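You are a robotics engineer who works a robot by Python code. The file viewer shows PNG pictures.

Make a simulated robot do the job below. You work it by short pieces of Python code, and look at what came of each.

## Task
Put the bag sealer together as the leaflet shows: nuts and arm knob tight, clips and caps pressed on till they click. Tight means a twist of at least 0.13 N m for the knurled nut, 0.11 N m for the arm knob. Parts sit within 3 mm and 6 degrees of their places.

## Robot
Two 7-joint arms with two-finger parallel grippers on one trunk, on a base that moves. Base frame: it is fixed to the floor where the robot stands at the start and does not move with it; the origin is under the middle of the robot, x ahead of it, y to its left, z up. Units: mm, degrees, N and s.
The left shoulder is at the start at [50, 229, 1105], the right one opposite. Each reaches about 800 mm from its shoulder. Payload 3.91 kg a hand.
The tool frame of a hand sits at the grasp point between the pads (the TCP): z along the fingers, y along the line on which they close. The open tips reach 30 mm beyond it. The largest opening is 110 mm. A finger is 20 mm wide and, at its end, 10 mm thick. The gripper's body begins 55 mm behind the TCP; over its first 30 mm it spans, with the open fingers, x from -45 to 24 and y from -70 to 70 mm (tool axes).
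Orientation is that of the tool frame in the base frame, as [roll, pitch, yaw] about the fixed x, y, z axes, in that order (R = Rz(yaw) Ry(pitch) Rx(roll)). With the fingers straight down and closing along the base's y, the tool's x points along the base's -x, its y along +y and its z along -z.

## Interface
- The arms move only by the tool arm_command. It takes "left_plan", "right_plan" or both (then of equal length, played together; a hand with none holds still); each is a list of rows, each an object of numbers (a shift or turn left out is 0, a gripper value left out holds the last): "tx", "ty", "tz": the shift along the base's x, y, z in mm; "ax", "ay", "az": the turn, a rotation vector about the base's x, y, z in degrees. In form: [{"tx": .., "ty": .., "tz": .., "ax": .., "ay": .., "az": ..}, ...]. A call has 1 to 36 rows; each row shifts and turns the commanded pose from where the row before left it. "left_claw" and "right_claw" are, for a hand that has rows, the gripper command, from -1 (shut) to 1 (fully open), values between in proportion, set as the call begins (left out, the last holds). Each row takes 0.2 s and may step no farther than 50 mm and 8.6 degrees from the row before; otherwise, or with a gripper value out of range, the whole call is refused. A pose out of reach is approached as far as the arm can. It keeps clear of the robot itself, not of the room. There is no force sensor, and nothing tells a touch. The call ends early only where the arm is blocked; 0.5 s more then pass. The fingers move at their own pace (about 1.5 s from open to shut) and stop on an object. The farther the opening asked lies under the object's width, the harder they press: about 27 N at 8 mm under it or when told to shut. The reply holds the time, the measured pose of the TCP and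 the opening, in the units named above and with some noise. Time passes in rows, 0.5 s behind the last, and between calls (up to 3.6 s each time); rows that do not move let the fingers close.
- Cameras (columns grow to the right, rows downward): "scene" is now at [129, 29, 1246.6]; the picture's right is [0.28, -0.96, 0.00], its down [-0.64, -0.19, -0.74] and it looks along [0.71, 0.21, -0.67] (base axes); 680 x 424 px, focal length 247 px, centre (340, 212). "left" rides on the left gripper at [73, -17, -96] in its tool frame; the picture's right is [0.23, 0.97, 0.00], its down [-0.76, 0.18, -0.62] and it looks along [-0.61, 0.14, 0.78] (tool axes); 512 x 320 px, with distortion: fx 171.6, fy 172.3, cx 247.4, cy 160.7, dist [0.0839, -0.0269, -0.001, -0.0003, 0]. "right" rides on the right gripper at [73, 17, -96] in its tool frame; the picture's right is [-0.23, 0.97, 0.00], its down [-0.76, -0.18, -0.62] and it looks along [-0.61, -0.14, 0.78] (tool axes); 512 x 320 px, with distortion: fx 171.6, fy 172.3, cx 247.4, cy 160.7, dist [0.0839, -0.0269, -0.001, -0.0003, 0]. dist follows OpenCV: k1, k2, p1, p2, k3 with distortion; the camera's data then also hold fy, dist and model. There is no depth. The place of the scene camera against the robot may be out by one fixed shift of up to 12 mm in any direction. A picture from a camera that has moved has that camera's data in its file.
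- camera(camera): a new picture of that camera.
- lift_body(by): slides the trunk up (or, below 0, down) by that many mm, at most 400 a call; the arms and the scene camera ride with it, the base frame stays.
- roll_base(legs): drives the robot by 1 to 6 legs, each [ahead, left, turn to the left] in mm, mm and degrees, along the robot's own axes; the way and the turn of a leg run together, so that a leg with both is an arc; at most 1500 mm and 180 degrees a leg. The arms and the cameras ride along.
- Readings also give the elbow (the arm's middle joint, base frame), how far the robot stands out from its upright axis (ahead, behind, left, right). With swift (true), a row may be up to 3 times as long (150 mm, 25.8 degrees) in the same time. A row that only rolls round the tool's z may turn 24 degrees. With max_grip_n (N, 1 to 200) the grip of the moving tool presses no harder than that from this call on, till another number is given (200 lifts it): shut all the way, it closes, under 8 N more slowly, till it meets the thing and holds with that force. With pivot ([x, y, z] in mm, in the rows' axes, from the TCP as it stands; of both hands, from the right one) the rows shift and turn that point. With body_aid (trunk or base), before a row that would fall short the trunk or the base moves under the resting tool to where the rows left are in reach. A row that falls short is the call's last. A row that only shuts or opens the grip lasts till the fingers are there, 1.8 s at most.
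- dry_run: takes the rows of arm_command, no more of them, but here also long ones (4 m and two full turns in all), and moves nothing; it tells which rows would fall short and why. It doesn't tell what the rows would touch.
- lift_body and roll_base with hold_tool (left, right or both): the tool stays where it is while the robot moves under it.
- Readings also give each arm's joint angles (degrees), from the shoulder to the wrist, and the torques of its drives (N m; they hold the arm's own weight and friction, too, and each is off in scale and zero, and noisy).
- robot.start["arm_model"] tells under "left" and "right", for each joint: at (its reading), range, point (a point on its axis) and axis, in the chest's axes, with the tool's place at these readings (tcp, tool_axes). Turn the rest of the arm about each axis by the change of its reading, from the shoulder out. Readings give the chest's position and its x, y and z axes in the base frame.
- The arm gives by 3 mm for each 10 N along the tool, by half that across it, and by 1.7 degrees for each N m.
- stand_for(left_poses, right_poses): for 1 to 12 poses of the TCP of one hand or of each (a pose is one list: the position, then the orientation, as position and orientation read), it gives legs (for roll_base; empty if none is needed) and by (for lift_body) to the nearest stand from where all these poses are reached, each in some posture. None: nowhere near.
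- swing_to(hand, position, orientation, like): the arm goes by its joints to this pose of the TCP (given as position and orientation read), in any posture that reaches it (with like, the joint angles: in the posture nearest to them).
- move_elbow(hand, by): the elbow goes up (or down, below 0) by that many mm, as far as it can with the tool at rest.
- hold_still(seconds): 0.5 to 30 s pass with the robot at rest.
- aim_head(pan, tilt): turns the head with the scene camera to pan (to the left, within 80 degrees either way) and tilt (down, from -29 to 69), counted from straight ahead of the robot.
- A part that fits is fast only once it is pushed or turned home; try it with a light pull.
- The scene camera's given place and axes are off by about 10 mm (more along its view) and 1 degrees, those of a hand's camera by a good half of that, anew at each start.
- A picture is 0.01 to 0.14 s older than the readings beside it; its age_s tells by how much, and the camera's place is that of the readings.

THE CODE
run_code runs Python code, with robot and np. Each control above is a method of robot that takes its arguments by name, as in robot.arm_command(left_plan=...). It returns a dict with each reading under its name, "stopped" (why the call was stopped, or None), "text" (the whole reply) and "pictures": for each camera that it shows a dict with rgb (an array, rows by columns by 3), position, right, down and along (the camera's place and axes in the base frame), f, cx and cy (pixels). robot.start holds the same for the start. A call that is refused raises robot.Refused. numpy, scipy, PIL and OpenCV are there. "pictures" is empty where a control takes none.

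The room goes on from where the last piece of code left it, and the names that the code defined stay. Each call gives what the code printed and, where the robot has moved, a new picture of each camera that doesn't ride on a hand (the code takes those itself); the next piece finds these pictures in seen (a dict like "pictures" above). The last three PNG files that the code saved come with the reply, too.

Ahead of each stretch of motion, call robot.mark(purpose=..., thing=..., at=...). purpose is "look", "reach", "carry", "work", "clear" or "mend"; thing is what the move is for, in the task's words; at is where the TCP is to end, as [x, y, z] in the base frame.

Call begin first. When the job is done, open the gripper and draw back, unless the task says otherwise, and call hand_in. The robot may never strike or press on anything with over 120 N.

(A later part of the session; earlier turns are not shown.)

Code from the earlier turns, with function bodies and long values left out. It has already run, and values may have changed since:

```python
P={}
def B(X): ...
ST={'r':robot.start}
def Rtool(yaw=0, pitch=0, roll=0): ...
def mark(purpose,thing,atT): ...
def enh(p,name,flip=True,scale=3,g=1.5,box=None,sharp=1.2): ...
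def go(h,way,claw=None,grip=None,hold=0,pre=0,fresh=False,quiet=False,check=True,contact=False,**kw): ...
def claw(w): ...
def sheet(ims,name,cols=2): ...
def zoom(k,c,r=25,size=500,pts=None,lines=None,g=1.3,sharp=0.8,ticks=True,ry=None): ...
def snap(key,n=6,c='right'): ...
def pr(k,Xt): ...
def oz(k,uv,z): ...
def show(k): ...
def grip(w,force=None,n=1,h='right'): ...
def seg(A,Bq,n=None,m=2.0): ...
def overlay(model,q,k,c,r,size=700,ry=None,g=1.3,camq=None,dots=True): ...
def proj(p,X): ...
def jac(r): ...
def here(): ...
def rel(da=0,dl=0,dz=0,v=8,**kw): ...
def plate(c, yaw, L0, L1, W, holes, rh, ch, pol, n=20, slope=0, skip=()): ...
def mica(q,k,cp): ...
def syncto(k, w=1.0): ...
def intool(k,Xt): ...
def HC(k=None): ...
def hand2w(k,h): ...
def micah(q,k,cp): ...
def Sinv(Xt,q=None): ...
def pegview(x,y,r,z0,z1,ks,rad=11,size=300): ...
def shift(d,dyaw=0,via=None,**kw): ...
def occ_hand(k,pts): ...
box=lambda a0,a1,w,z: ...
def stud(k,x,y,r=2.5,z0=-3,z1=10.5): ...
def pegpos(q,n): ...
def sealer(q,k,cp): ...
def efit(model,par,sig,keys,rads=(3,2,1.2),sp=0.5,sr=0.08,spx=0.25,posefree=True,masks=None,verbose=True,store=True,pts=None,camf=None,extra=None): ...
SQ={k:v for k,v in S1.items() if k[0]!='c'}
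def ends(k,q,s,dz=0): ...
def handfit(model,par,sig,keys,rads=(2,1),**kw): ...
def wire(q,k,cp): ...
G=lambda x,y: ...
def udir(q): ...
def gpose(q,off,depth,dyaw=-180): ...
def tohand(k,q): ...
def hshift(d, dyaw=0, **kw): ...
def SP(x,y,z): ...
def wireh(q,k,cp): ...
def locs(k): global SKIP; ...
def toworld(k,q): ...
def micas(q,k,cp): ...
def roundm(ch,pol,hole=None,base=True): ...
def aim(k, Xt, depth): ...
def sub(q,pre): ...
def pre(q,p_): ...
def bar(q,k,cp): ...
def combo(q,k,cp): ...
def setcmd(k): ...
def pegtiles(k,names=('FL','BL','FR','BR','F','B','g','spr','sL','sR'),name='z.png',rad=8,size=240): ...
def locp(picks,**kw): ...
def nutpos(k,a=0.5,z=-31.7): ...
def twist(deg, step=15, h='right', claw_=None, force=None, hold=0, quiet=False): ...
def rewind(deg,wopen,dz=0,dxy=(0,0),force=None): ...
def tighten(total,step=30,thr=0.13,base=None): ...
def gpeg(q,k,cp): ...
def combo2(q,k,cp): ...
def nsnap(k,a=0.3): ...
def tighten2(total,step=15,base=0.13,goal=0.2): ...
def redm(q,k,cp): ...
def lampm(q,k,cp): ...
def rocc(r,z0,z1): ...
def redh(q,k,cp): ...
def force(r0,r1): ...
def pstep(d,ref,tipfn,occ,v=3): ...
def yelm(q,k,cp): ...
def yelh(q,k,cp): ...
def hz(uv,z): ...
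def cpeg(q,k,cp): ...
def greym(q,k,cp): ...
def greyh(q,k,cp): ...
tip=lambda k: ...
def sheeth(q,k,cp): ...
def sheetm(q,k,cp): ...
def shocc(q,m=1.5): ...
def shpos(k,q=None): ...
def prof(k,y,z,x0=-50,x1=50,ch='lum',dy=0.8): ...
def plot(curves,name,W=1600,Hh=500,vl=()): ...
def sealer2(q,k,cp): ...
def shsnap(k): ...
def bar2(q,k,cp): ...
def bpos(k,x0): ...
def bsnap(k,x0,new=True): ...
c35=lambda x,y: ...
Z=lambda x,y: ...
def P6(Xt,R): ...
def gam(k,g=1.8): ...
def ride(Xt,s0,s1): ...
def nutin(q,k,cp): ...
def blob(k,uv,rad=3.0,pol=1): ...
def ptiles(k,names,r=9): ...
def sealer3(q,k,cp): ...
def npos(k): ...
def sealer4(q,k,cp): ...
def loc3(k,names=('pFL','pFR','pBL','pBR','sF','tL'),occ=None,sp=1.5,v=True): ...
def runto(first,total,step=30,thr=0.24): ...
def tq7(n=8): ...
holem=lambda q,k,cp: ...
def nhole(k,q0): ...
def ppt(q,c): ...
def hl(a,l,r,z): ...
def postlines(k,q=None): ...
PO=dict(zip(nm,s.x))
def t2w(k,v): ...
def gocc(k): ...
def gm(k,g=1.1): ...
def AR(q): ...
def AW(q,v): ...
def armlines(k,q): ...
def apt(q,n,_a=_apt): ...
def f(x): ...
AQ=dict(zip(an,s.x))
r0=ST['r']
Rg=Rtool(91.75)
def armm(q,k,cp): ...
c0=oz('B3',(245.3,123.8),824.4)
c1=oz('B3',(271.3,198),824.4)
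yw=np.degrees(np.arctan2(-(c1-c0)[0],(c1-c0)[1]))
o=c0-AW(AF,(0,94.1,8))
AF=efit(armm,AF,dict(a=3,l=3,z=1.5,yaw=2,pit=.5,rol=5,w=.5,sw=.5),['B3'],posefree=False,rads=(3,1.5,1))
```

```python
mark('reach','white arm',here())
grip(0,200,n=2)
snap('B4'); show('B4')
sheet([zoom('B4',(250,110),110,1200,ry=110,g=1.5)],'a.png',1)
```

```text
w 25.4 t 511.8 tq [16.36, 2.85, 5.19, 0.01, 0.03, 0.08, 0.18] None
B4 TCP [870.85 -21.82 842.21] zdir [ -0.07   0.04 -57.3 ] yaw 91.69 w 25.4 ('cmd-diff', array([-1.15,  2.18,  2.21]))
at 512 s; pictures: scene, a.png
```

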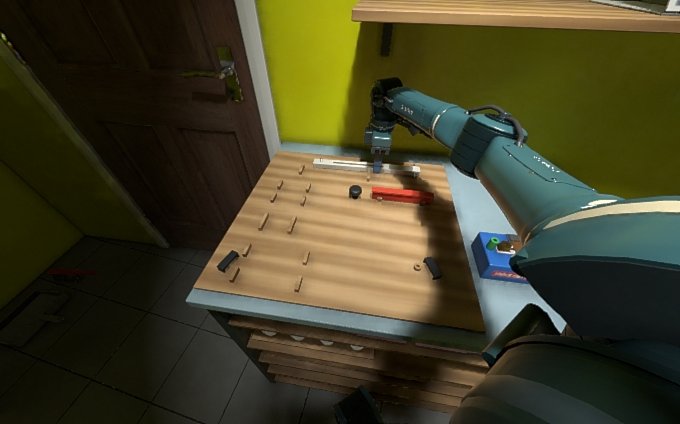

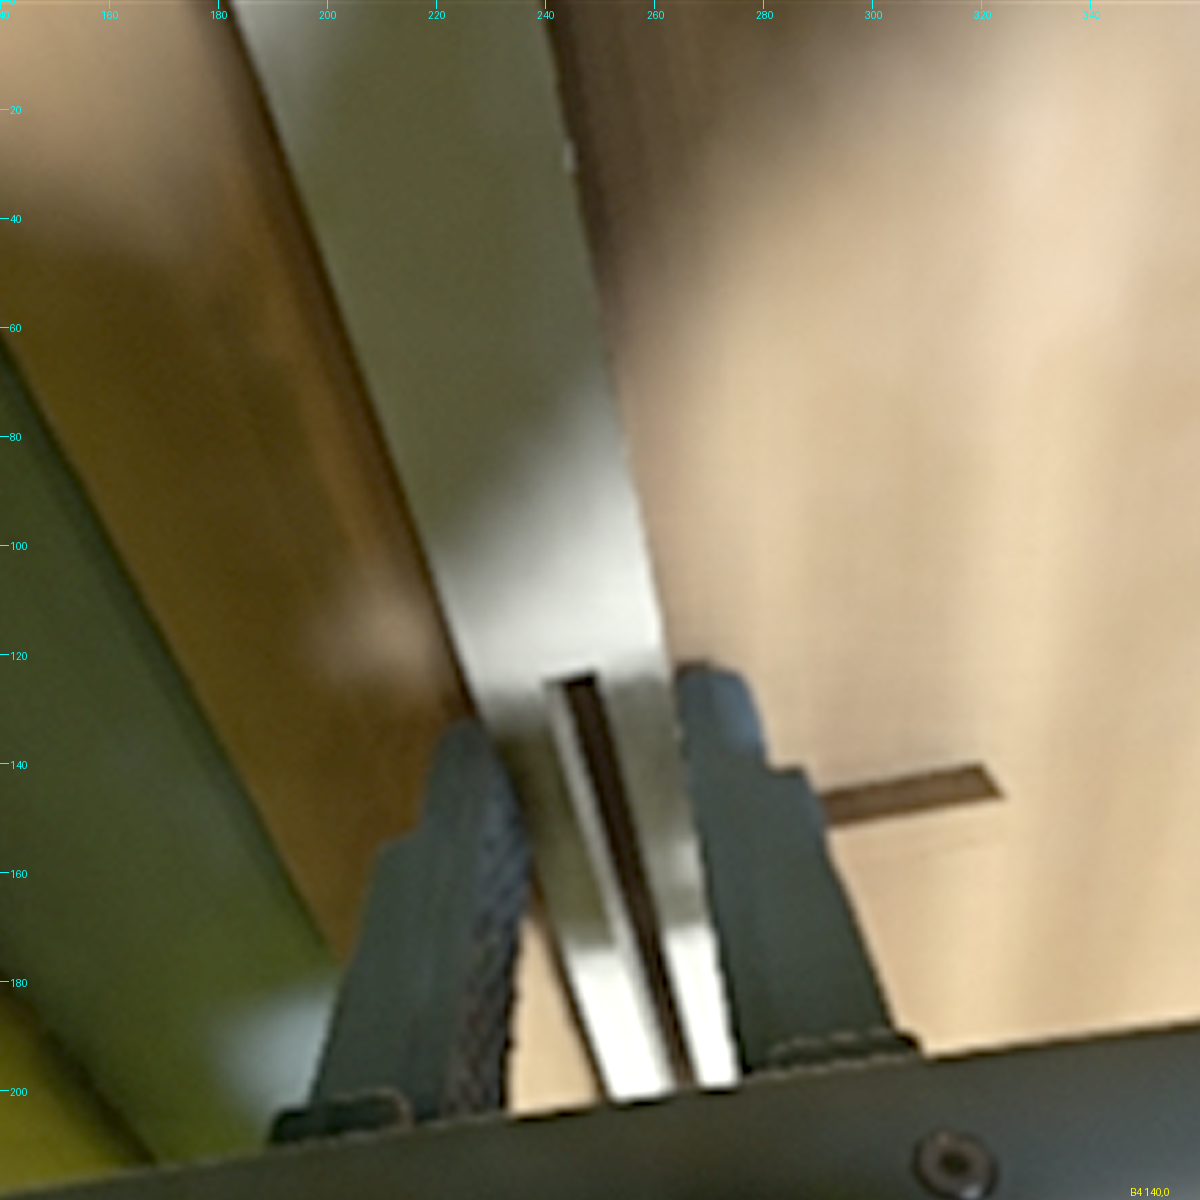

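```python
def armm(q,k,cp):
    w=q['w']; sg=lambda A,Bq,n,m=1:seg(AW(q,A),AW(q,Bq),n,m); y0,y1=P[k].get('yr',(30,175)); h=q['ht']; sw=q['sw']; s0=q['s0']; ch=P[k].get('ach',('b',1))
    E=[(sg((w,y0,h),(w,y1,h),30),)+ch,(sg((-w,105,h-P[k].get('fdz',3)),(-w,y0,h-P[k].get('fdz',3)),16),)+ch]
    E+=[(sg((-sw,s0+1,h),(-sw,y1,h),16),'lum',1),(sg((sw,s0,h),(-sw,s0,h),5,0.8),'lum',1)]
    return E
print(oz('B4',(244.6,124),825.2),intool('B4',oz('B4',(244.6,124),825.2)))
AH=dict(AQ,a=-94.0-19.3,l=0,z=-25.4,yaw=-90,pit=0,rol=0,ht=8.4,hb=8.4,w=12.9,sw=3.5,s0=94.0)
AH=handfit(armm,AH,dict(a=2,l=1,yaw=1,pit=.4,w=.4,sw=.5),['B4'],rads=(2,1.2,1))
print('slot end',AW(AH,(0,94,8.4)),'pin',AW(AH,(0,0,0)),'stud',AW(AH,(0,283.3,19.5)))
sheet([overlay(armm,AH,'B4',(240,105),105,size=1100,g=1.5,camq=HC()),overlay(armm,AH,'B4',(245,128),20,size=800,g=1.2,camq=HC())],'a.png',2) if False else overlay(armm,AH,'B4',(240,105),105,size=1300,g=1.5,camq=HC()).save('a.png')
```

```text
[871.31 -41.6  825.2 ] [19.8   0.11 17.  ]
a=-114.26(0.23) l=-0.68(0.07) yaw=-89.64(0.08) pit=0.19(0.33) w=13.06(0.05) sw=3.84(0.10)
  B4 52 med 0.08 in 1.00 
slot end [-20.29  -0.08 -16.68] pin [-114.26   -0.68  -25.4 ] stud [168.97   1.13  -4.95]
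at 512 s; pictures: a.png
```

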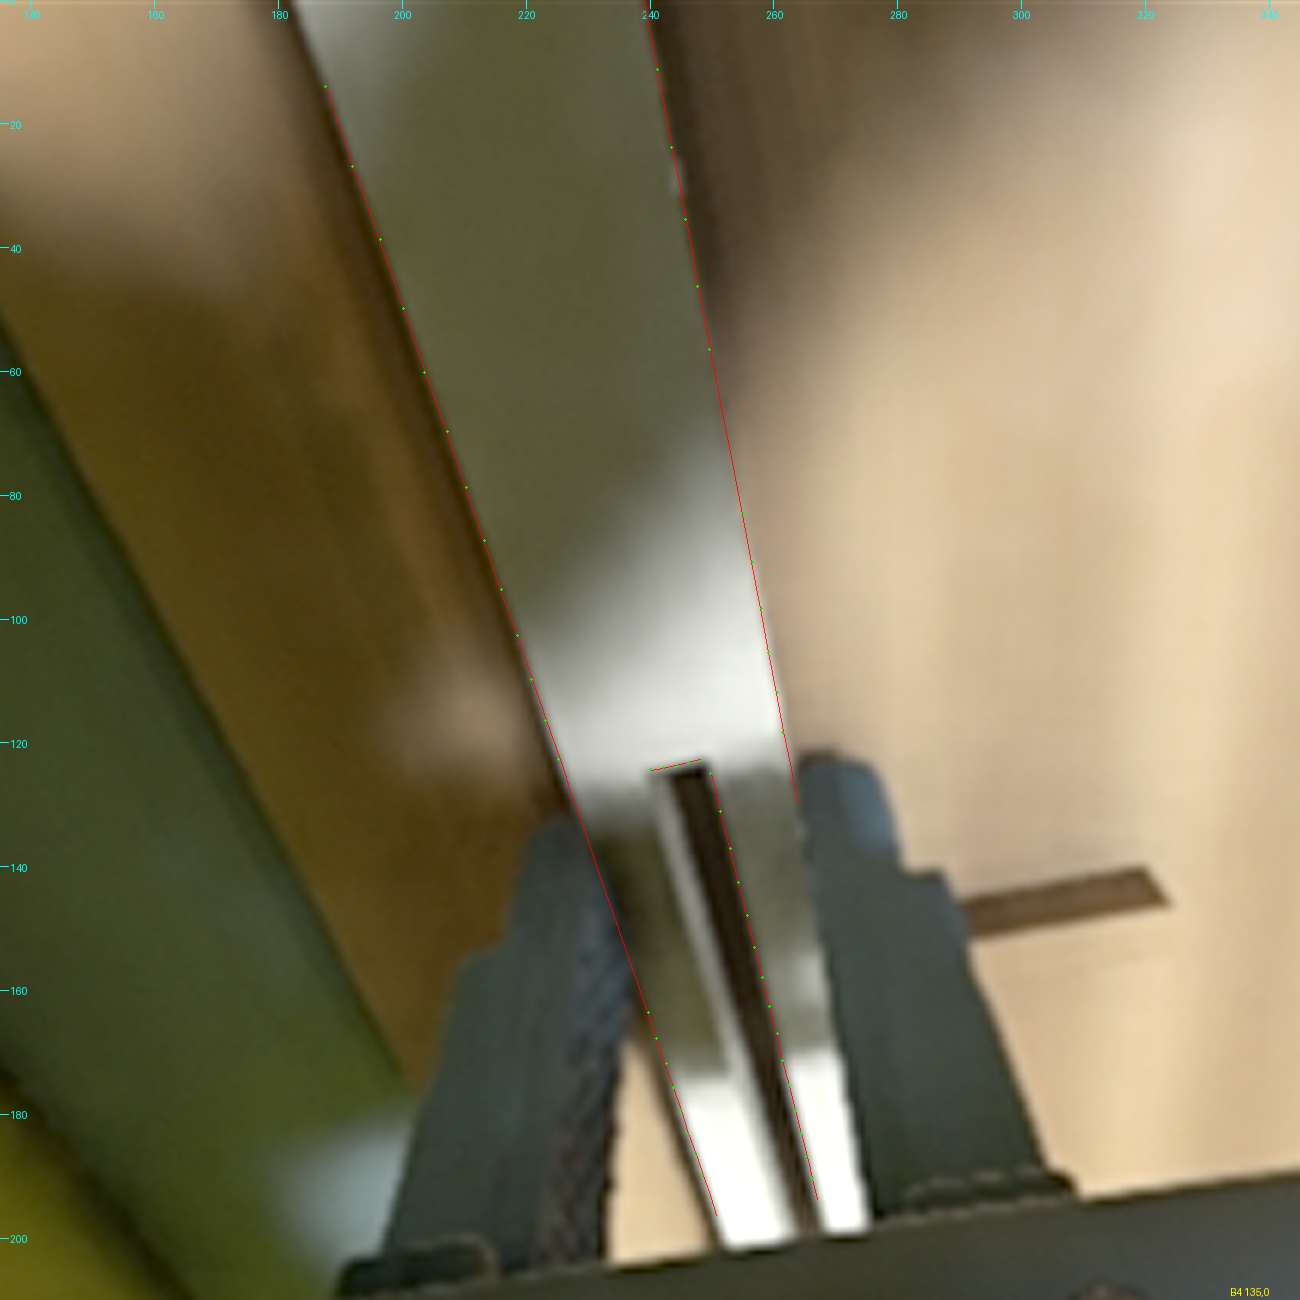

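```python
YP=(PO['y1']+PO['y2'])/2; print(YP)
Xs=SP(0.3,YP+114.3,46+25.4); Rn=Rtool(90.61-0.36+0.2)
mark('carry','white arm',SP(0.3,YP+114.3,28.5+25.4))
h0=here()
go('right',[(B(h0+[-2,0,57]),None,14),(B([695,-200,902]),Rn,30),(B([655,-340,936]),Rn,28),(B(Xs+[4,2,10]),Rn,24),(B(Xs+[0.5,-2.2,-1]),Rn,8)],hold=1,blend=14)
snap('B5'); show('B5')
P['B5']['ach']=('b',0)
AH2=handfit(armm,AH,dict(a=2,l=1,yaw=1,pit=1),['B5'],rads=(2,1.2,1))
overlay(armm,AH2,'B5',(256,110),170,size=1800,ry=110,g=1.3,camq=HC()).save('a.png')
```

```text
-168.93725190447077
rows 27 err T [-2.13  1.88  0.91] rot [-0.3  -0.1   0.15]
right T [ 585.97 -438.19  926.6 ] zdir [ 0.   -0.01 -1.  ] yaw 90.6 w 25.4 q [70.1, 141.5, -86.9, 111.5, -79.1, 75.7, 102.5]
t 517.3 base [112.11 -52.48] 44.0 chest z 1108.7 stopped None
B5 TCP [ 586.34 -437.81  926.18] zdir [  0.12  -0.32 -57.3 ] yaw 90.56 w 25.4 ('cmd-diff', array([-1.76,  2.26,  0.5 ]))
a=-114.05(0.17) l=-0.75(0.07) yaw=-89.69(0.05) pit=-0.22(0.20)
  B5 50 med 0.07 in 0.94
at 517 s; pictures: scene, a.png
```

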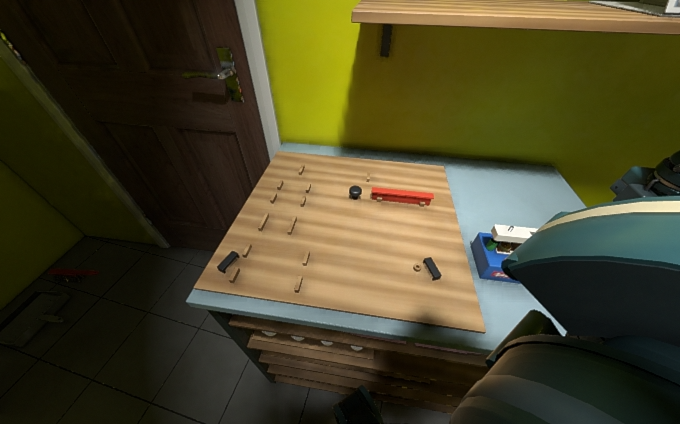

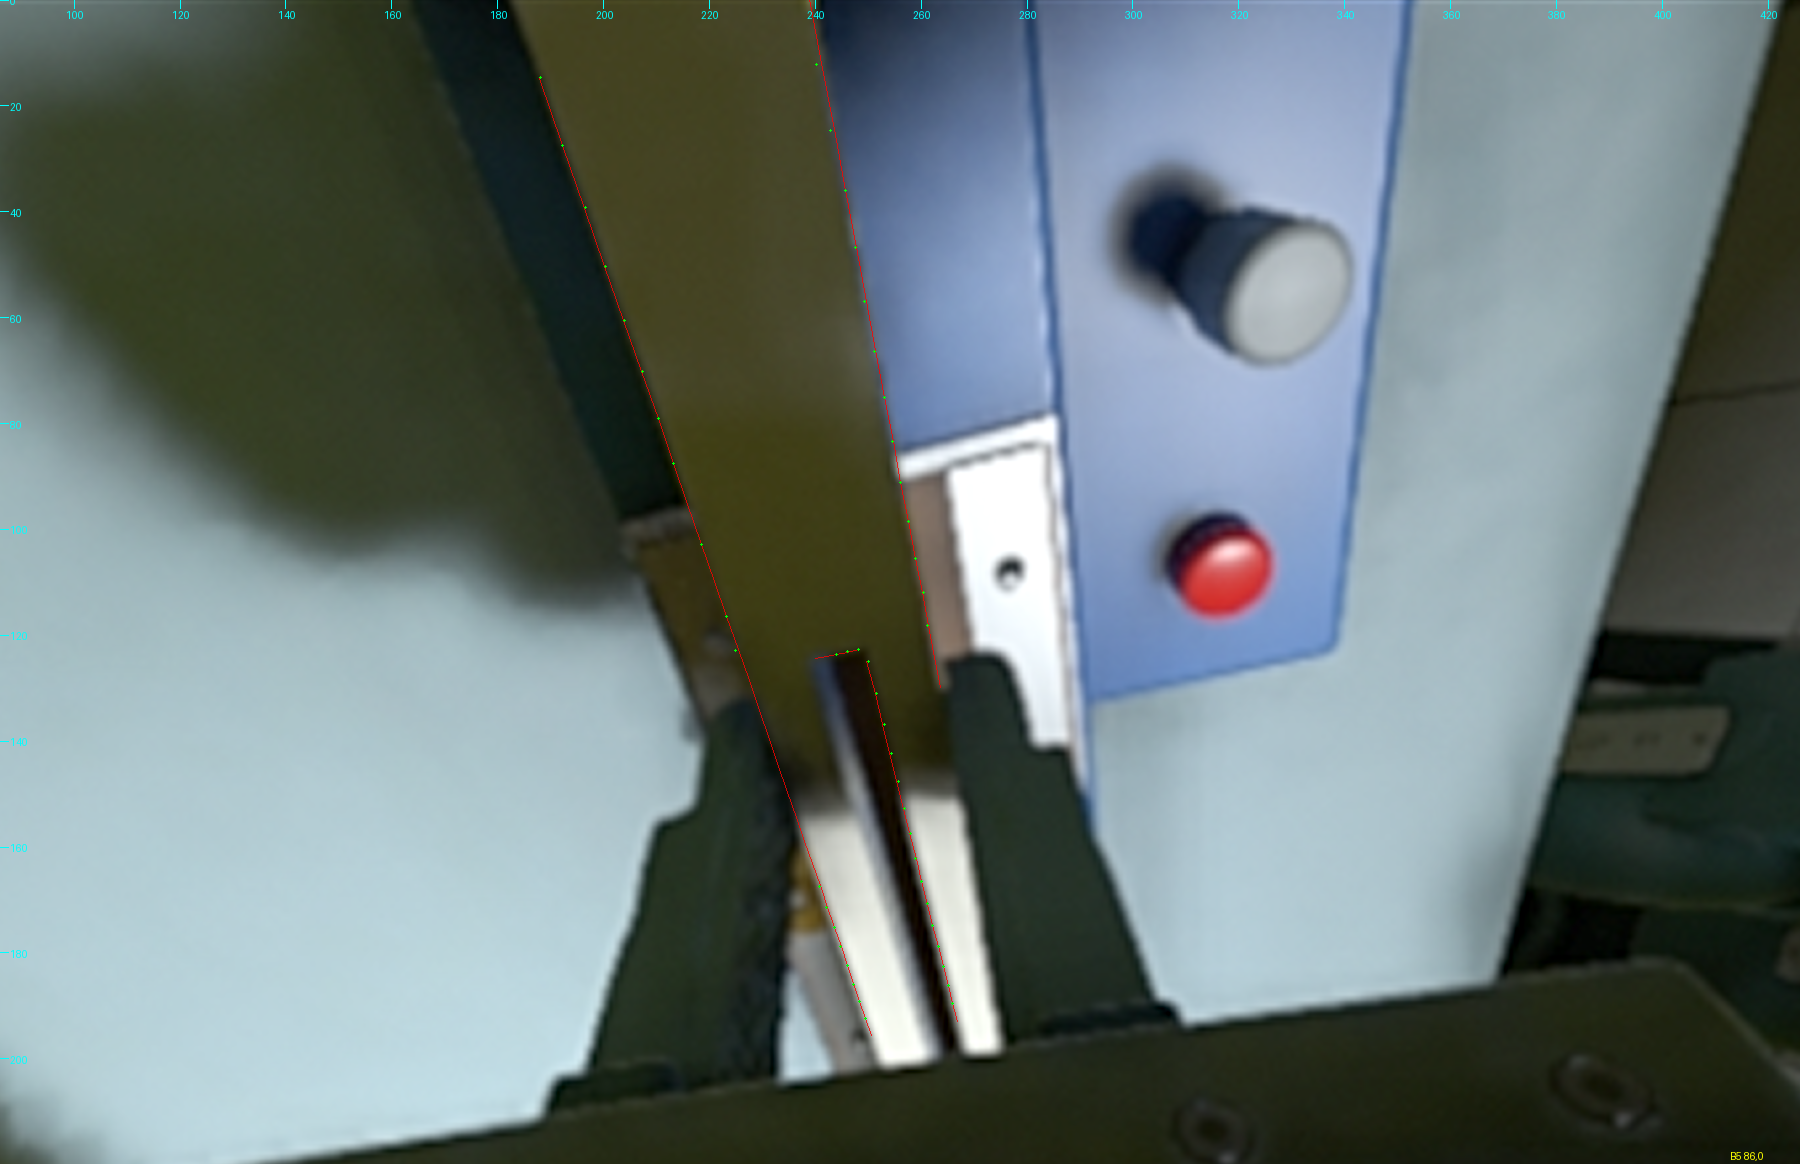

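```python
def aocc(k):
    pts=[AW(AH,(x,y,z)) for x in(-15,15) for y in np.linspace(10,200,12) for z in(-9,9)]
    return [proj(HC(),B(np.array(pts)))]
AH.update(a=-114.2,l=-0.7,yaw=-89.66,pit=0,z=-25.2)
def apos(k):
    o={n:Sinv(hand2w(k,AW(AH,v))).round(2) for n,v in(('pin',(0,0,0)),('pinF',(-22,0,0)),('pinB',(22,0,0)),('end',(0,293,-8.2)))}; print(o); return o
def aloc(k): loc3(k,occ=aocc(k),names=('pFR',)); return apos(k)
o=aloc('B5')
sheet([overlay(sealer4,SQ,'B5',(290,75),75,size=1000),ptiles('B5',['pFR'],9)[0]],'a.png',2)
```

```text
B5 19 med 0.16 in 1.00 [ 1.64  0.56  3.45  0.03  0.02 -0.05]
  pts -2.4,-2.5
B5 TCP [ 588.12 -437.89  929.68] zdir [  0.12  -0.28 -57.3 ] yaw 90.52 w 25.4 ('cmd-diff', array([0.02, 2.18, 3.99]))
{'pin': array([   1.37, -168.99,   49.76]), 'pinF': array([ -20.63, -169.09,   49.72]), 'pinB': array([  23.37, -168.9 ,   49.8 ]), 'end': array([  0.15, 123.96,  40.1 ])}
at 517 s; pictures: a.png
```

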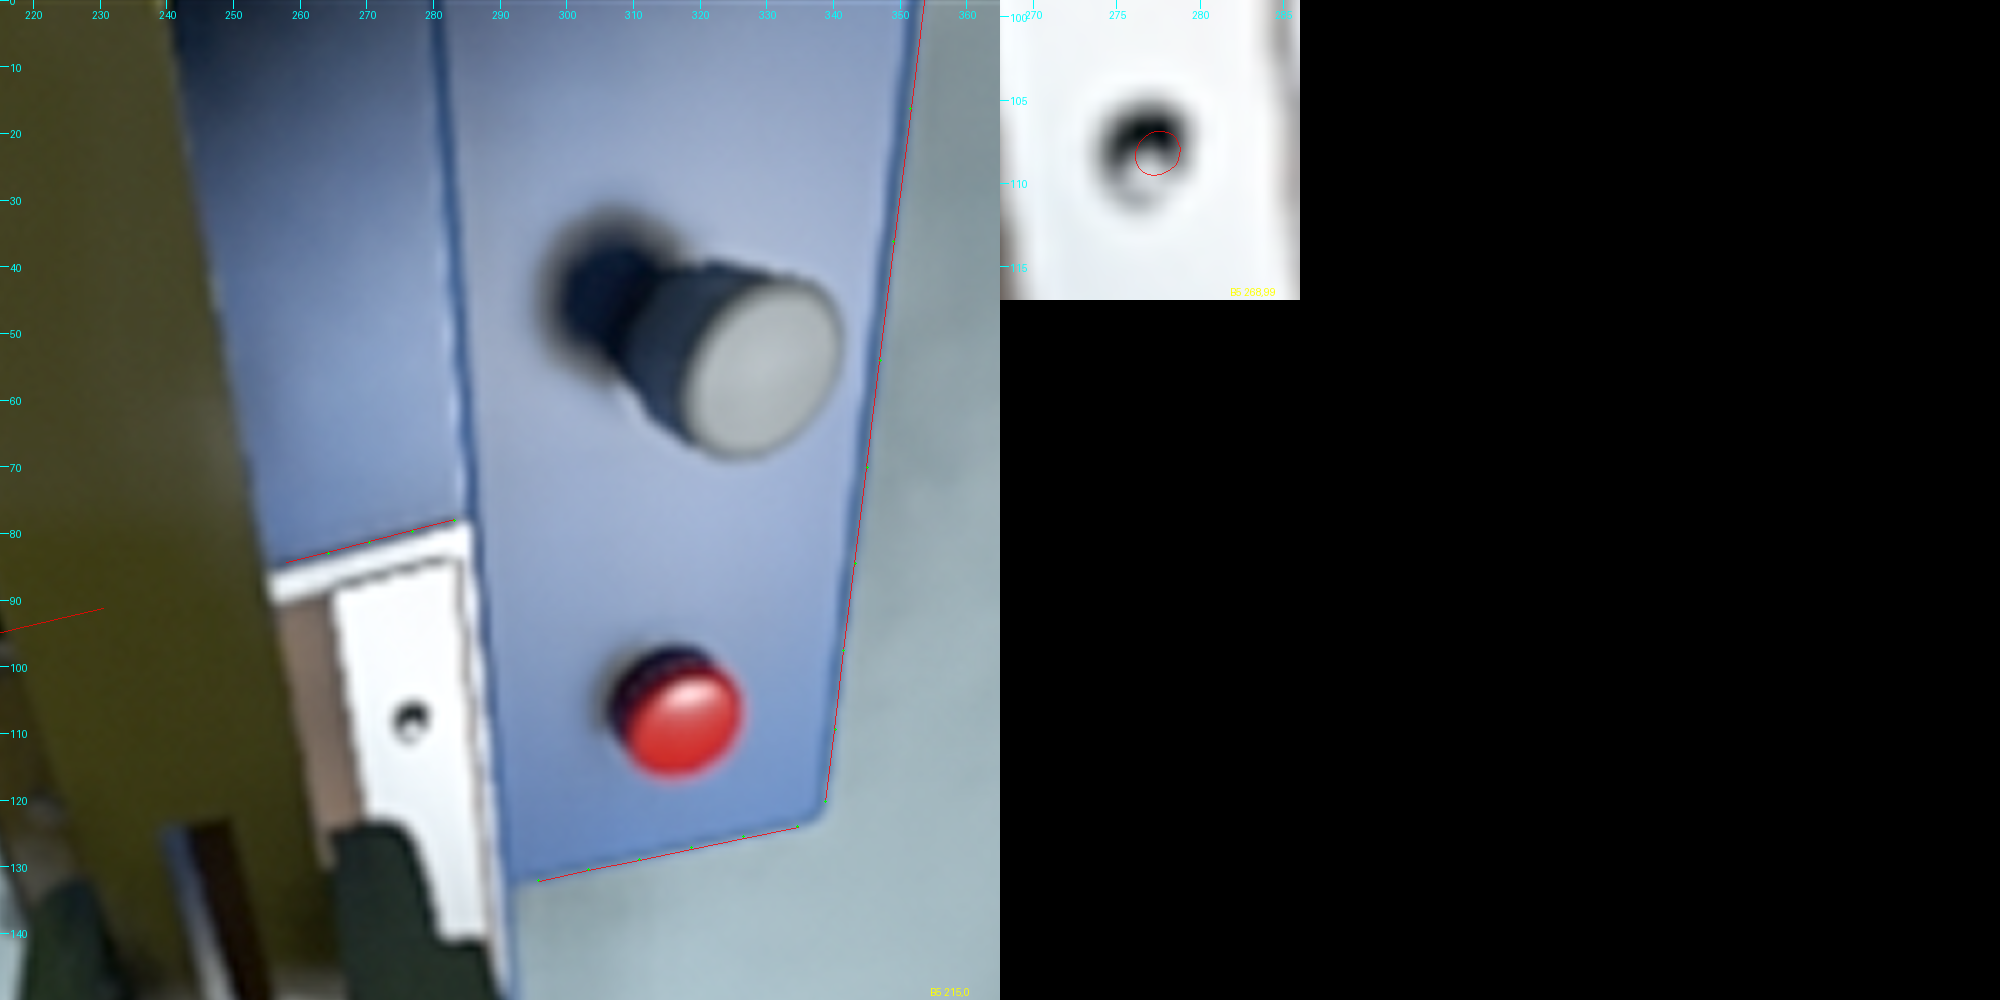

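```python
P['B5'].pop('dp',None)
pp=lambda k,L:[pr(k,[SP(*v)])[0] for v in L]
L=[(28,-60,9),(40,-83,0),(-28,-60,9),(-39.8,-83,0),(-36,-80,5.3),(-20,-80,5.3),(36,-80,5.3)]
sheet([zoom('B5',(214,110),20,900,g=2.2,pts=pp('B5',L)),zoom('B5',(274,94),20,900,g=0.8,pts=pp('B5',L))],'a.png',2)
```

```text
at 517 s; pictures: a.png
```

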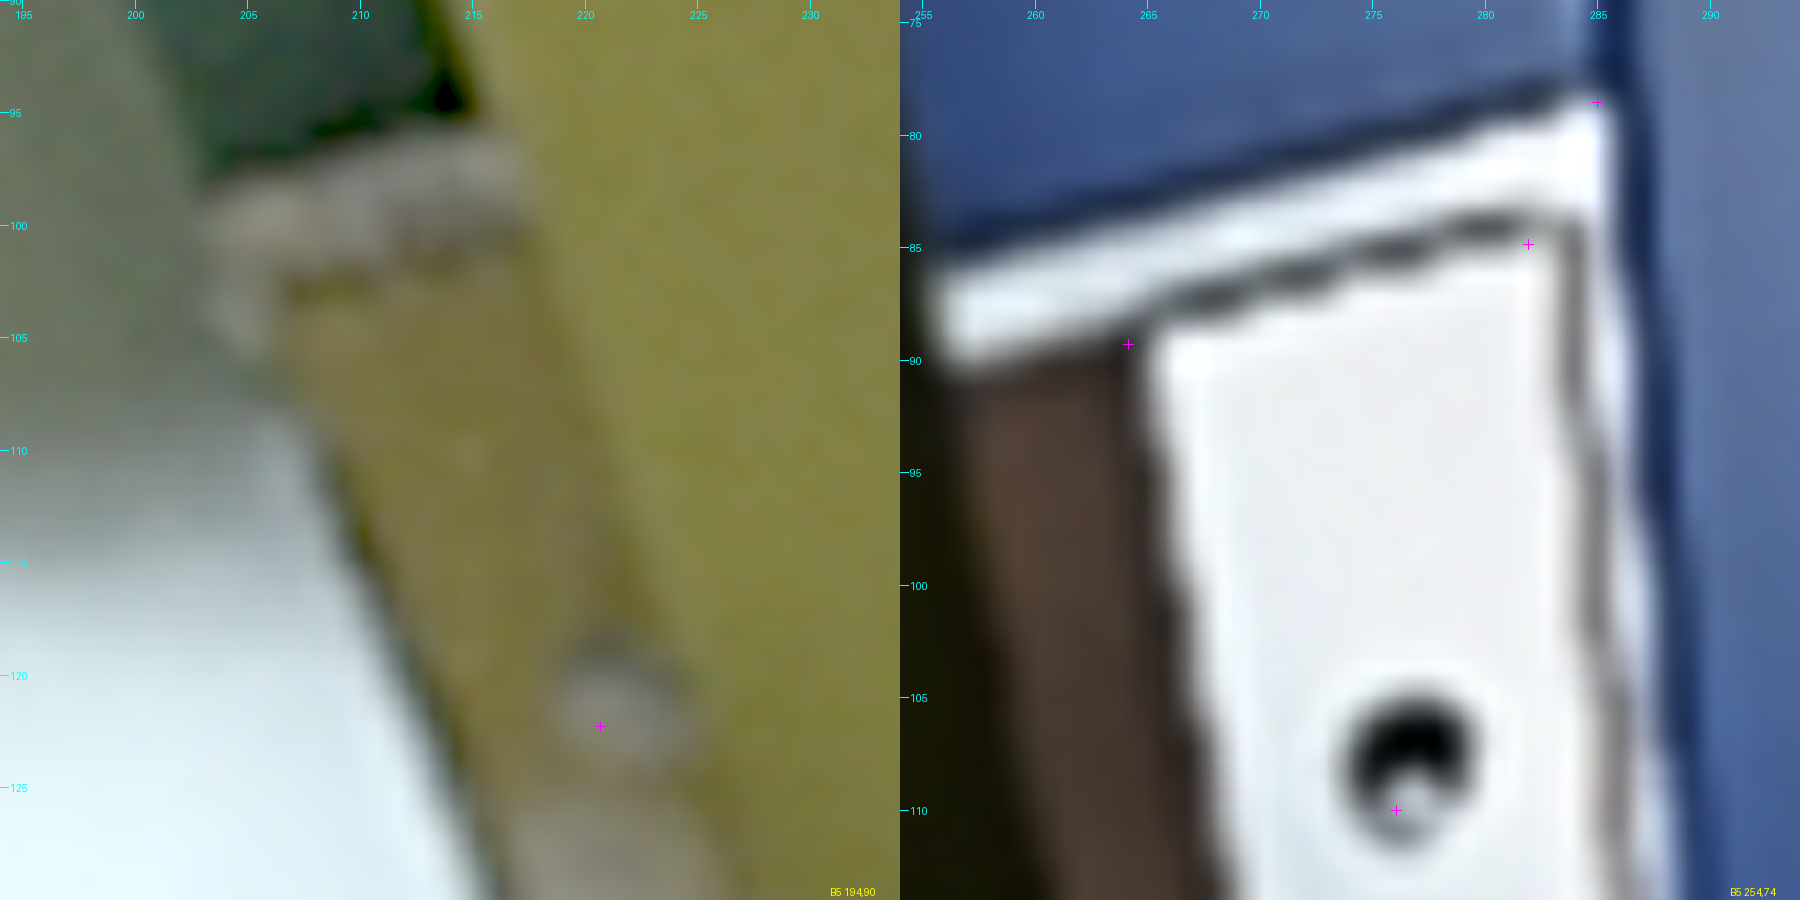

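```python
snap('B6',8); show('B6'); apos('B6')
L=postlines('B6')
pp=[pr('B6',[hand2w('B6',AW(AH,v))])[0] for v in [(-29,0,0),(29,0,0),(-13,0,0),(13,0,0)]]
print(pp)
c=np.mean(pp,0)
enh(P['B6'],'a.png',False,3)
zoom('B6',c,55,1000,pts=pp,lines=L,ry=40).save('b.png')
zoom('B6',c,55,1000,ry=40).save('c.png')
```

```text
B6 TCP [ 586.34 -437.81  926.18] zdir [  0.12  -0.32 -57.3 ] yaw 90.56 w 25.4 ('cmd-diff', array([-1.76,  2.26,  0.5 ]))
{'pin': array([  -0.32, -168.9 ,   46.33]), 'pinF': array([ -22.32, -169.01,   46.29]), 'pinB': array([  21.68, -168.79,   46.38]), 'end': array([ -1.77, 124.04,  36.5 ])}
[array([ 257.68, -116.9 ]), array([127.07, -66.33]), array([ 218.87, -103.12]), array([160.28, -80.06])]
at 517 s; pictures: a.png, b.png, c.png
```

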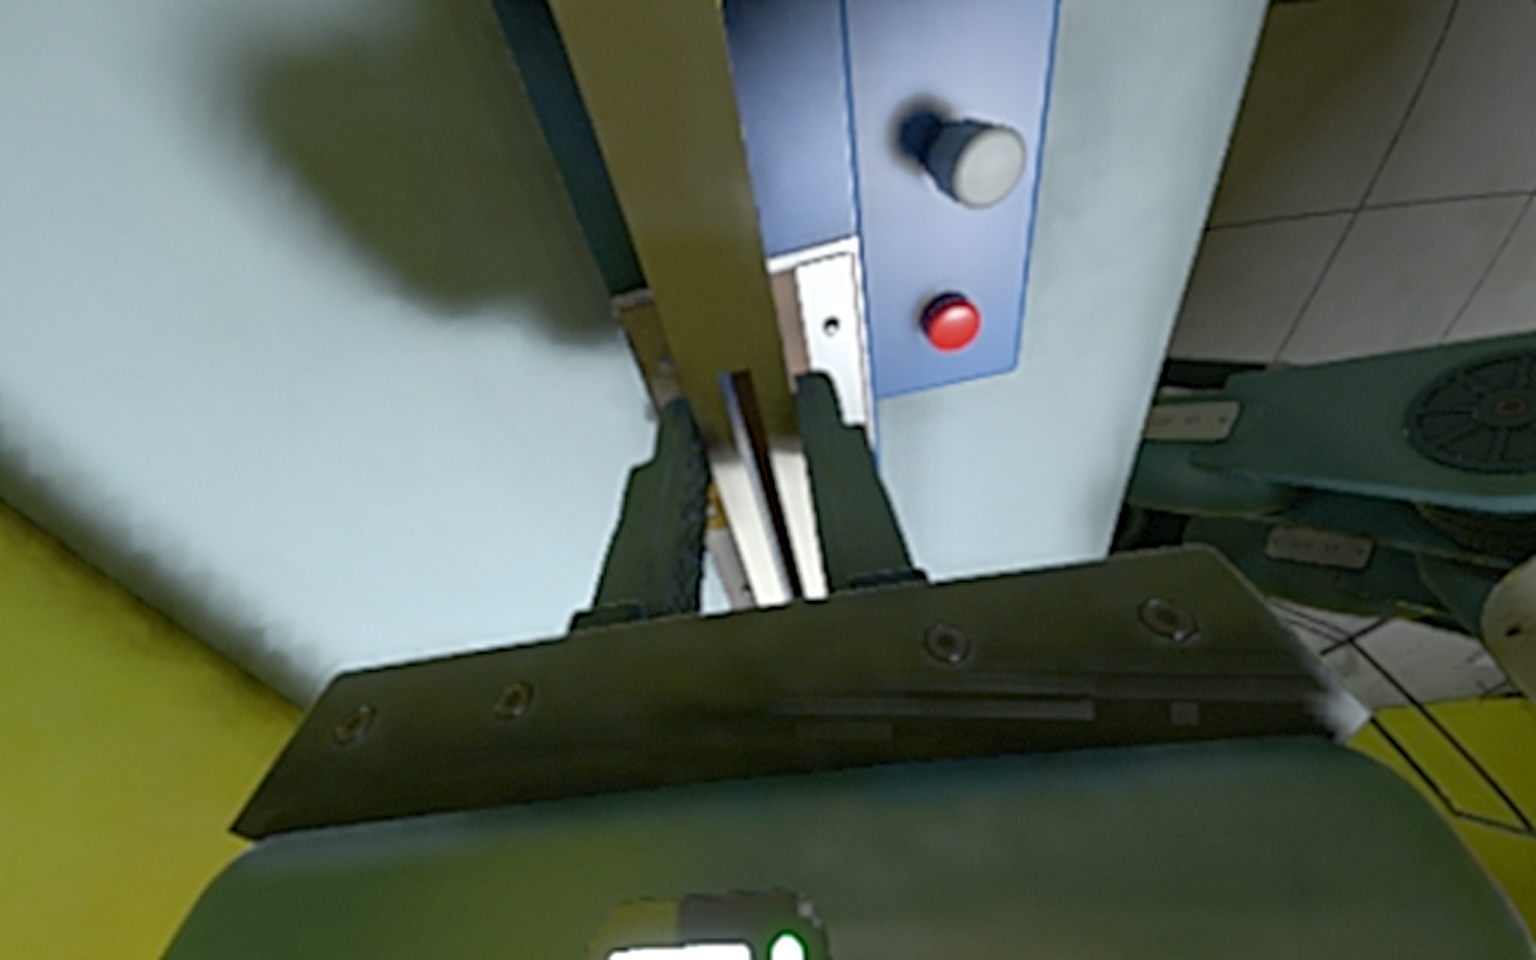

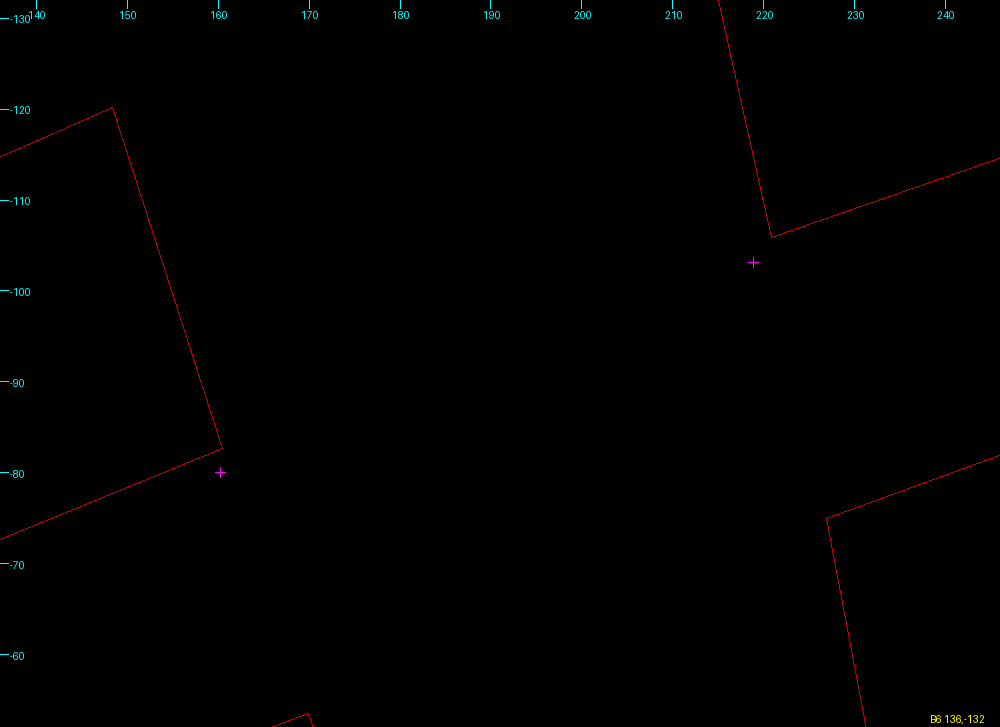

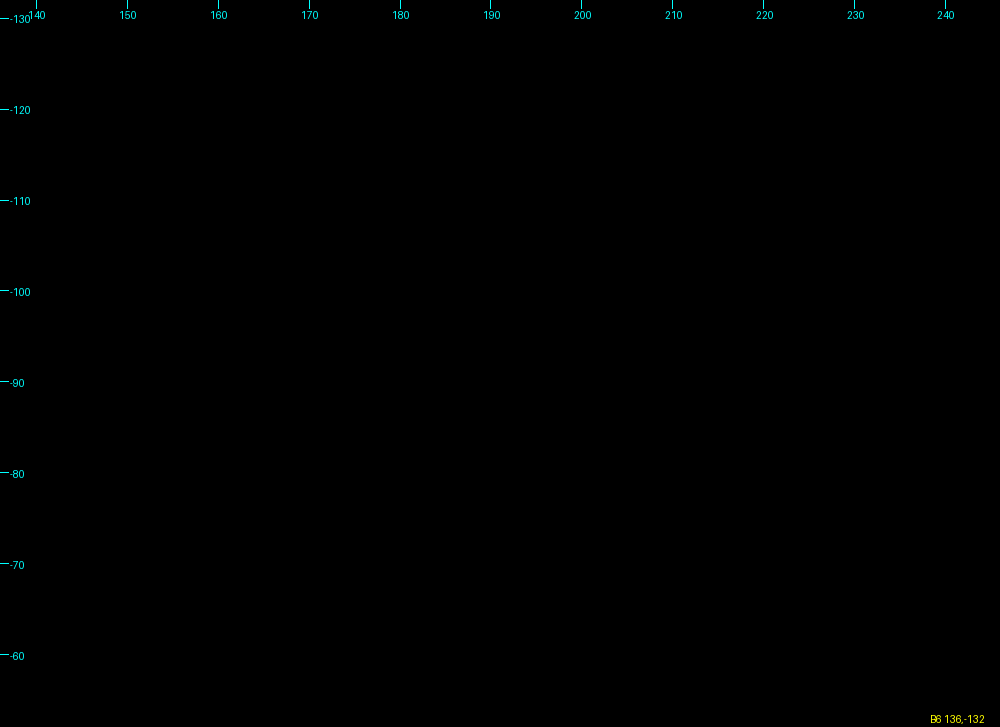

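```python
r0=ST['r']
mark('carry','white arm',here()+[0,0,-17.5])
shift([0.2,-0.3,-12.5],dyaw=-0.2,v=12,hold=1,contact=True)
print('F',force(r0,ST['r']))
snap('B7',8); show('B7'); apos('B7')
a=P['B6']['rgb'];b=P['B7']['rgb']
sheet([zoom('B6',(240,110),110,800),zoom('B7',(240,110),110,800)],'a.png')
```

```text
rows 4 err T [-1.48  0.62  3.31] rot [-0.1  -0.   -0.25]
right T [ 586.83 -439.75  916.5 ] zdir [ 0. -0. -1.] yaw 90.0 w 25.4 q [70.4, 140.8, -88.9, 111.2, -79.8, 74.1, 103.0]
t 518.2 base [112.16 -52.61] 44.0 chest z 1108.8 stopped None
F [ 0.09  0.91 -1.75]
B7 TCP [ 587.24 -438.63  916.34] zdir [ -0.03  -0.11 -57.3 ] yaw 90.05 w 25.4 ('cmd-diff', array([-1.06,  1.74,  3.15]))
{'pin': array([  -0.5 , -169.64,   36.08]), 'pinF': array([ -22.5 , -169.56,   36.09]), 'pinB': array([  21.5 , -169.73,   36.06]), 'end': array([  0.63, 123.34,  27.31])}
at 518 s; pictures: scene, a.png
```

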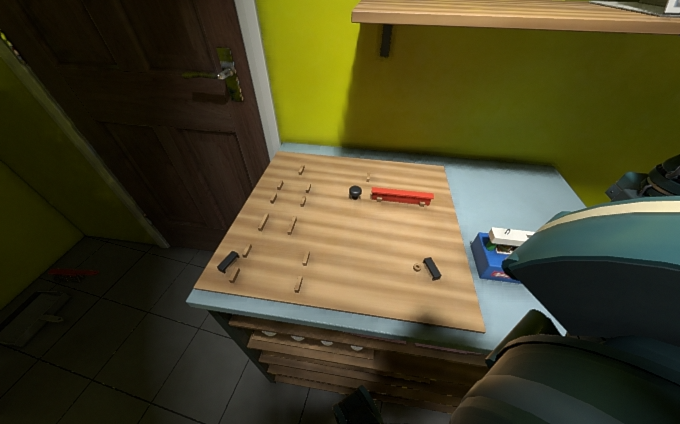

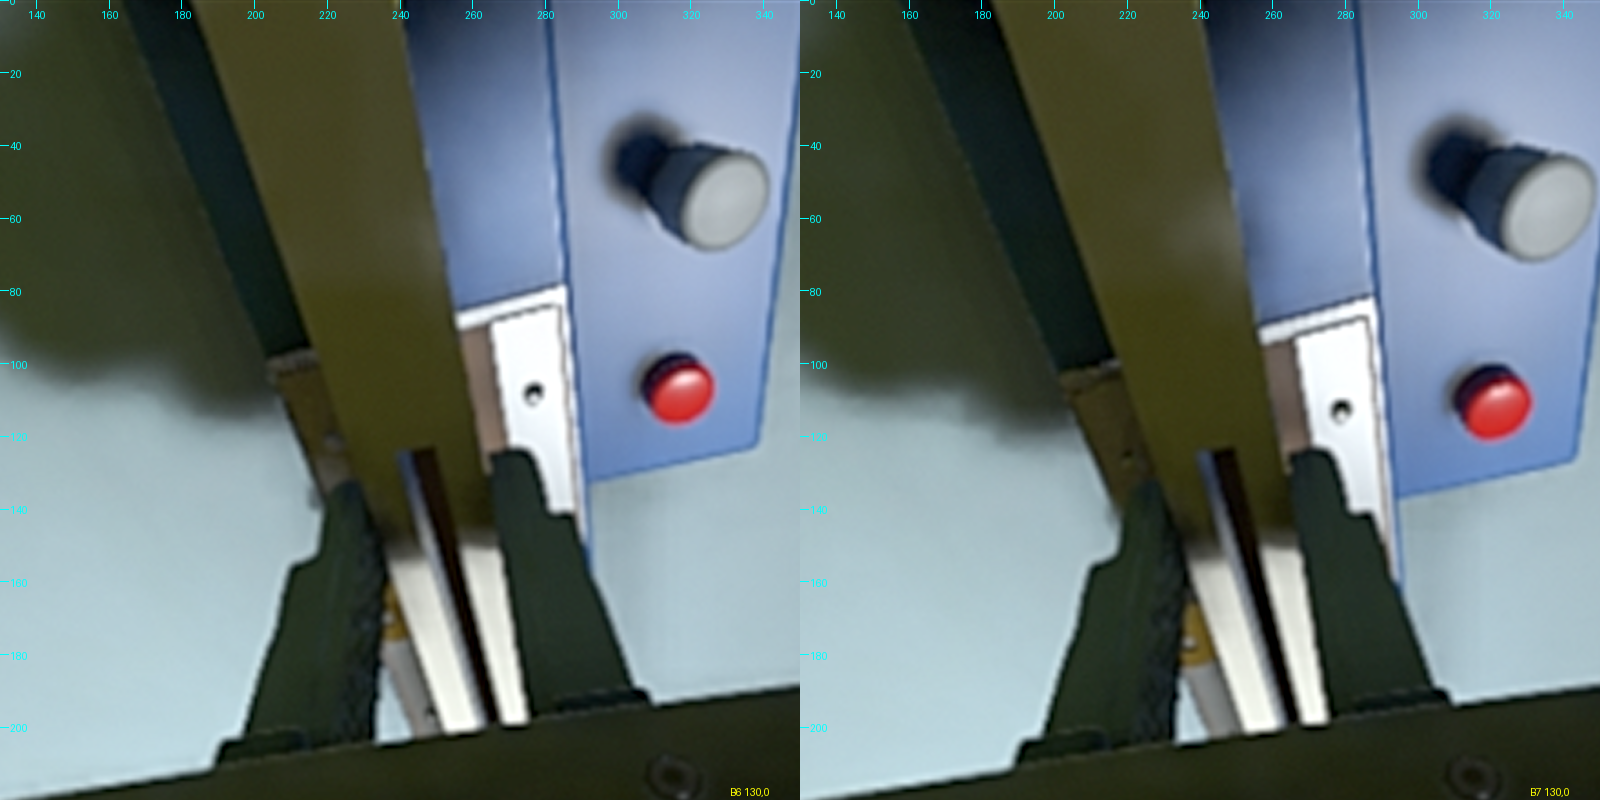

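```python
r1=ST['r']
shift([0,0,-5],v=8,hold=1,contact=True)
print('F',force(r1,ST['r']), ST['r']['right_joint torques'], r1['right_joint torques'])
snap('B8',8); show('B8'); apos('B8')
sheet([zoom('B7',(240,110),110,800),zoom('B8',(240,110),110,800)],'a.png')
def armedge(k):
    g_=gm(k) if False else P[k]['rgb'].astype(float)
    for y in (5,30,60): 
        row=g_[y-1:y+2].mean(0); b=row[:,2]-row[:,1]
        print(k,y,[ (x,int(row[x,0])) for x in range(180+y//3,192+y//3,1)])
armedge('B6');armedge('B8')
```

```text
rows 3 err T [-0.11  0.25  2.41] rot [-0.    0.1  -0.15]
right T [ 588.19 -440.11  910.6 ] zdir [-0. -0. -1.] yaw 90.1 w 25.4 q [70.5, 140.5, -89.8, 111.1, -80.0, 73.3, 102.9]
t 519.0 base [112.16 -52.61] 44.0 chest z 1108.8 stopped None
F [-0.02  1.11 -2.33] [-3.83, 3.35, 8.19, -1.29, 0.48, -0.09, 0.13] [-5.07, 4.5, 8.78, -1.67, 0.3, -0.12, 0.11]
B8 TCP [ 587.19 -439.07  910.35] zdir [ -0.07  -0.02 -57.3 ] yaw 90.10 w 25.4 ('cmd-diff', array([-1.11,  1.29,  2.16]))
{'pin': array([  -0.47, -170.05,   29.9 ]), 'pinF': array([ -22.47, -169.98,   29.93]), 'pinB': array([  21.53, -170.12,   29.87]), 'end': array([  0.4 , 122.95,  21.61])}
B6 5 [(181, 3), (182, 3), (183, 5), (184, 17), (185, 33), (186, 42), (187, 44), (188, 43), (189, 42), (190, 43), (191, 42), (192, 42)]
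B6 30 [(190, 5), (191, 5), (192, 8), (193, 22), (194, 37), (195, 43), (196, 44), (197, 44), (198, 44), (199, 43), (200, 43), (201, 43)]
B6 60 [(200, 7), (201, 8), (202, 8), (203, 16), (204, 29), (205, 39), (206, 42), (207, 43), (208, 43), (209, 43), (210, 44), (211, 44)]
B8 5 [(181, 1), (182, 1), (183, 2), (184, 12), (185, 29), (186, 40), (187, 43), (188, 42), (189, 42), (190, 42), (191, 41), (192, 41)]
B8 30 [(190, 4), (191, 4), (192, 7), (193, 20), (194, 35), (195, 42), (196, 42), (197, 42), (198, 42), (199, 42), (200, 42), (201, 41)]
B8 60 [(200, 6), (201, 6), (202, 7), (203, 14), (204, 27), (205, 37), (206, 41), (207, 41), (208, 41), (209, 41), (210, 42), (211, 42)]
at 519 s; pictures: scene, a.png
```

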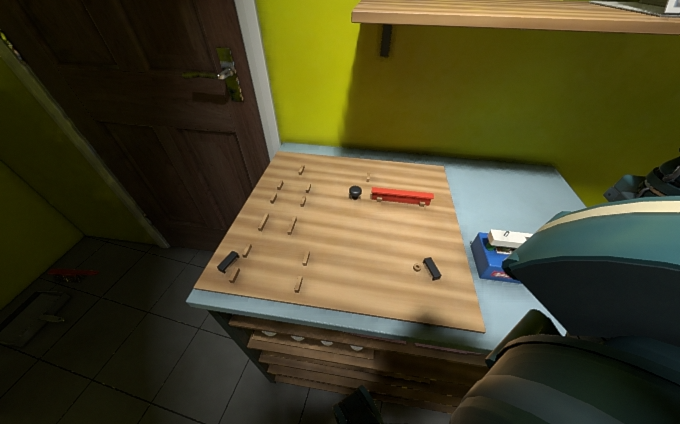

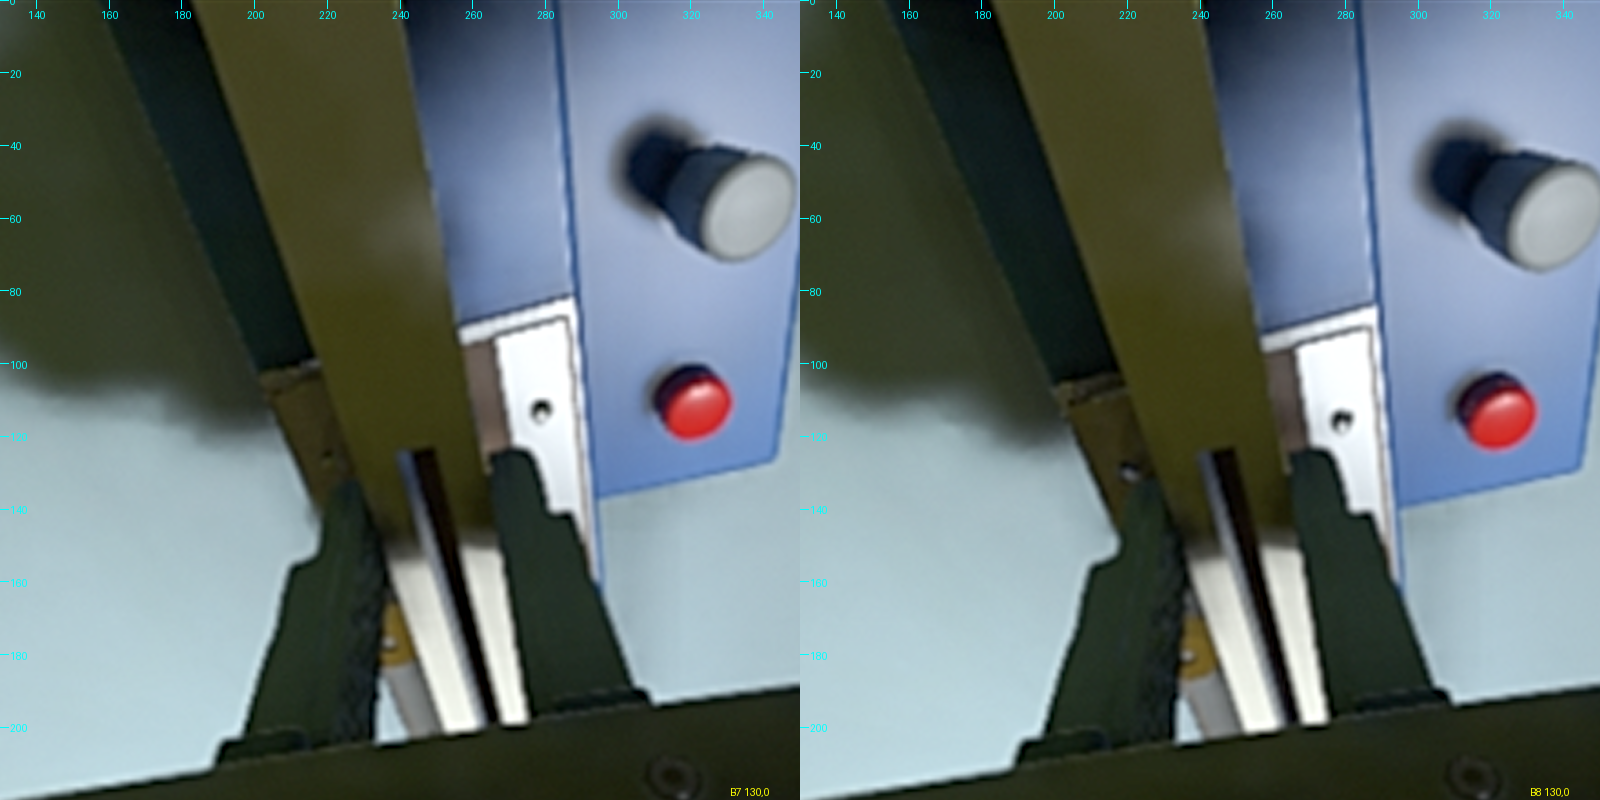

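```python
r2=ST['r']
shift([0,0.3,-2.2],v=5,hold=1,contact=True)
print('F',force(r2,ST['r']), ST['r']['right_joint torques'])
snap('B9',8); show('B9'); apos('B9'); armedge('B9')
```

```text
rows 2 err T [-2.21 -0.13  4.31] rot [ 0.2   0.   -0.15]
right T [ 586.09 -440.2   910.3 ] zdir [-0.  0. -1.] yaw 90.1 w 25.4 q [70.6, 140.6, -90.1, 111.0, -80.0, 73.1, 102.7]
t 519.5 base [112.07 -52.57] 44.0 chest z 1108.8 stopped None
F [-0.17 -0.07 -4.64] [-4.3, 2.99, 7.01, -0.62, 0.36, -0.07, 0.2]
B9 TCP [ 585.61 -439.75  909.41] zdir [  0.04   0.2  -57.3 ] yaw 90.11 w 25.4 ('cmd-diff', array([-2.69,  0.32,  3.43]))
{'pin': array([  -1.99, -170.61,   28.54]), 'pinF': array([ -23.99, -170.55,   28.52]), 'pinB': array([  20.01, -170.67,   28.55]), 'end': array([ -1.16, 122.41,  21.33])}
B9 5 [(181, 2), (182, 1), (183, 2), (184, 10), (185, 27), (186, 39), (187, 43), (188, 43), (189, 42), (190, 42), (191, 41), (192, 41)]
B9 30 [(190, 4), (191, 4), (192, 6), (193, 15), (194, 29), (195, 37), (196, 40), (197, 41), (198, 41), (199, 40), (200, 41), (201, 41)]
B9 60 [(200, 6), (201, 6), (202, 6), (203, 12), (204, 25), (205, 36), (206, 41), (207, 41), (208, 41), (209, 41), (210, 42), (211, 42)]
at 520 s; pictures: scene
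```

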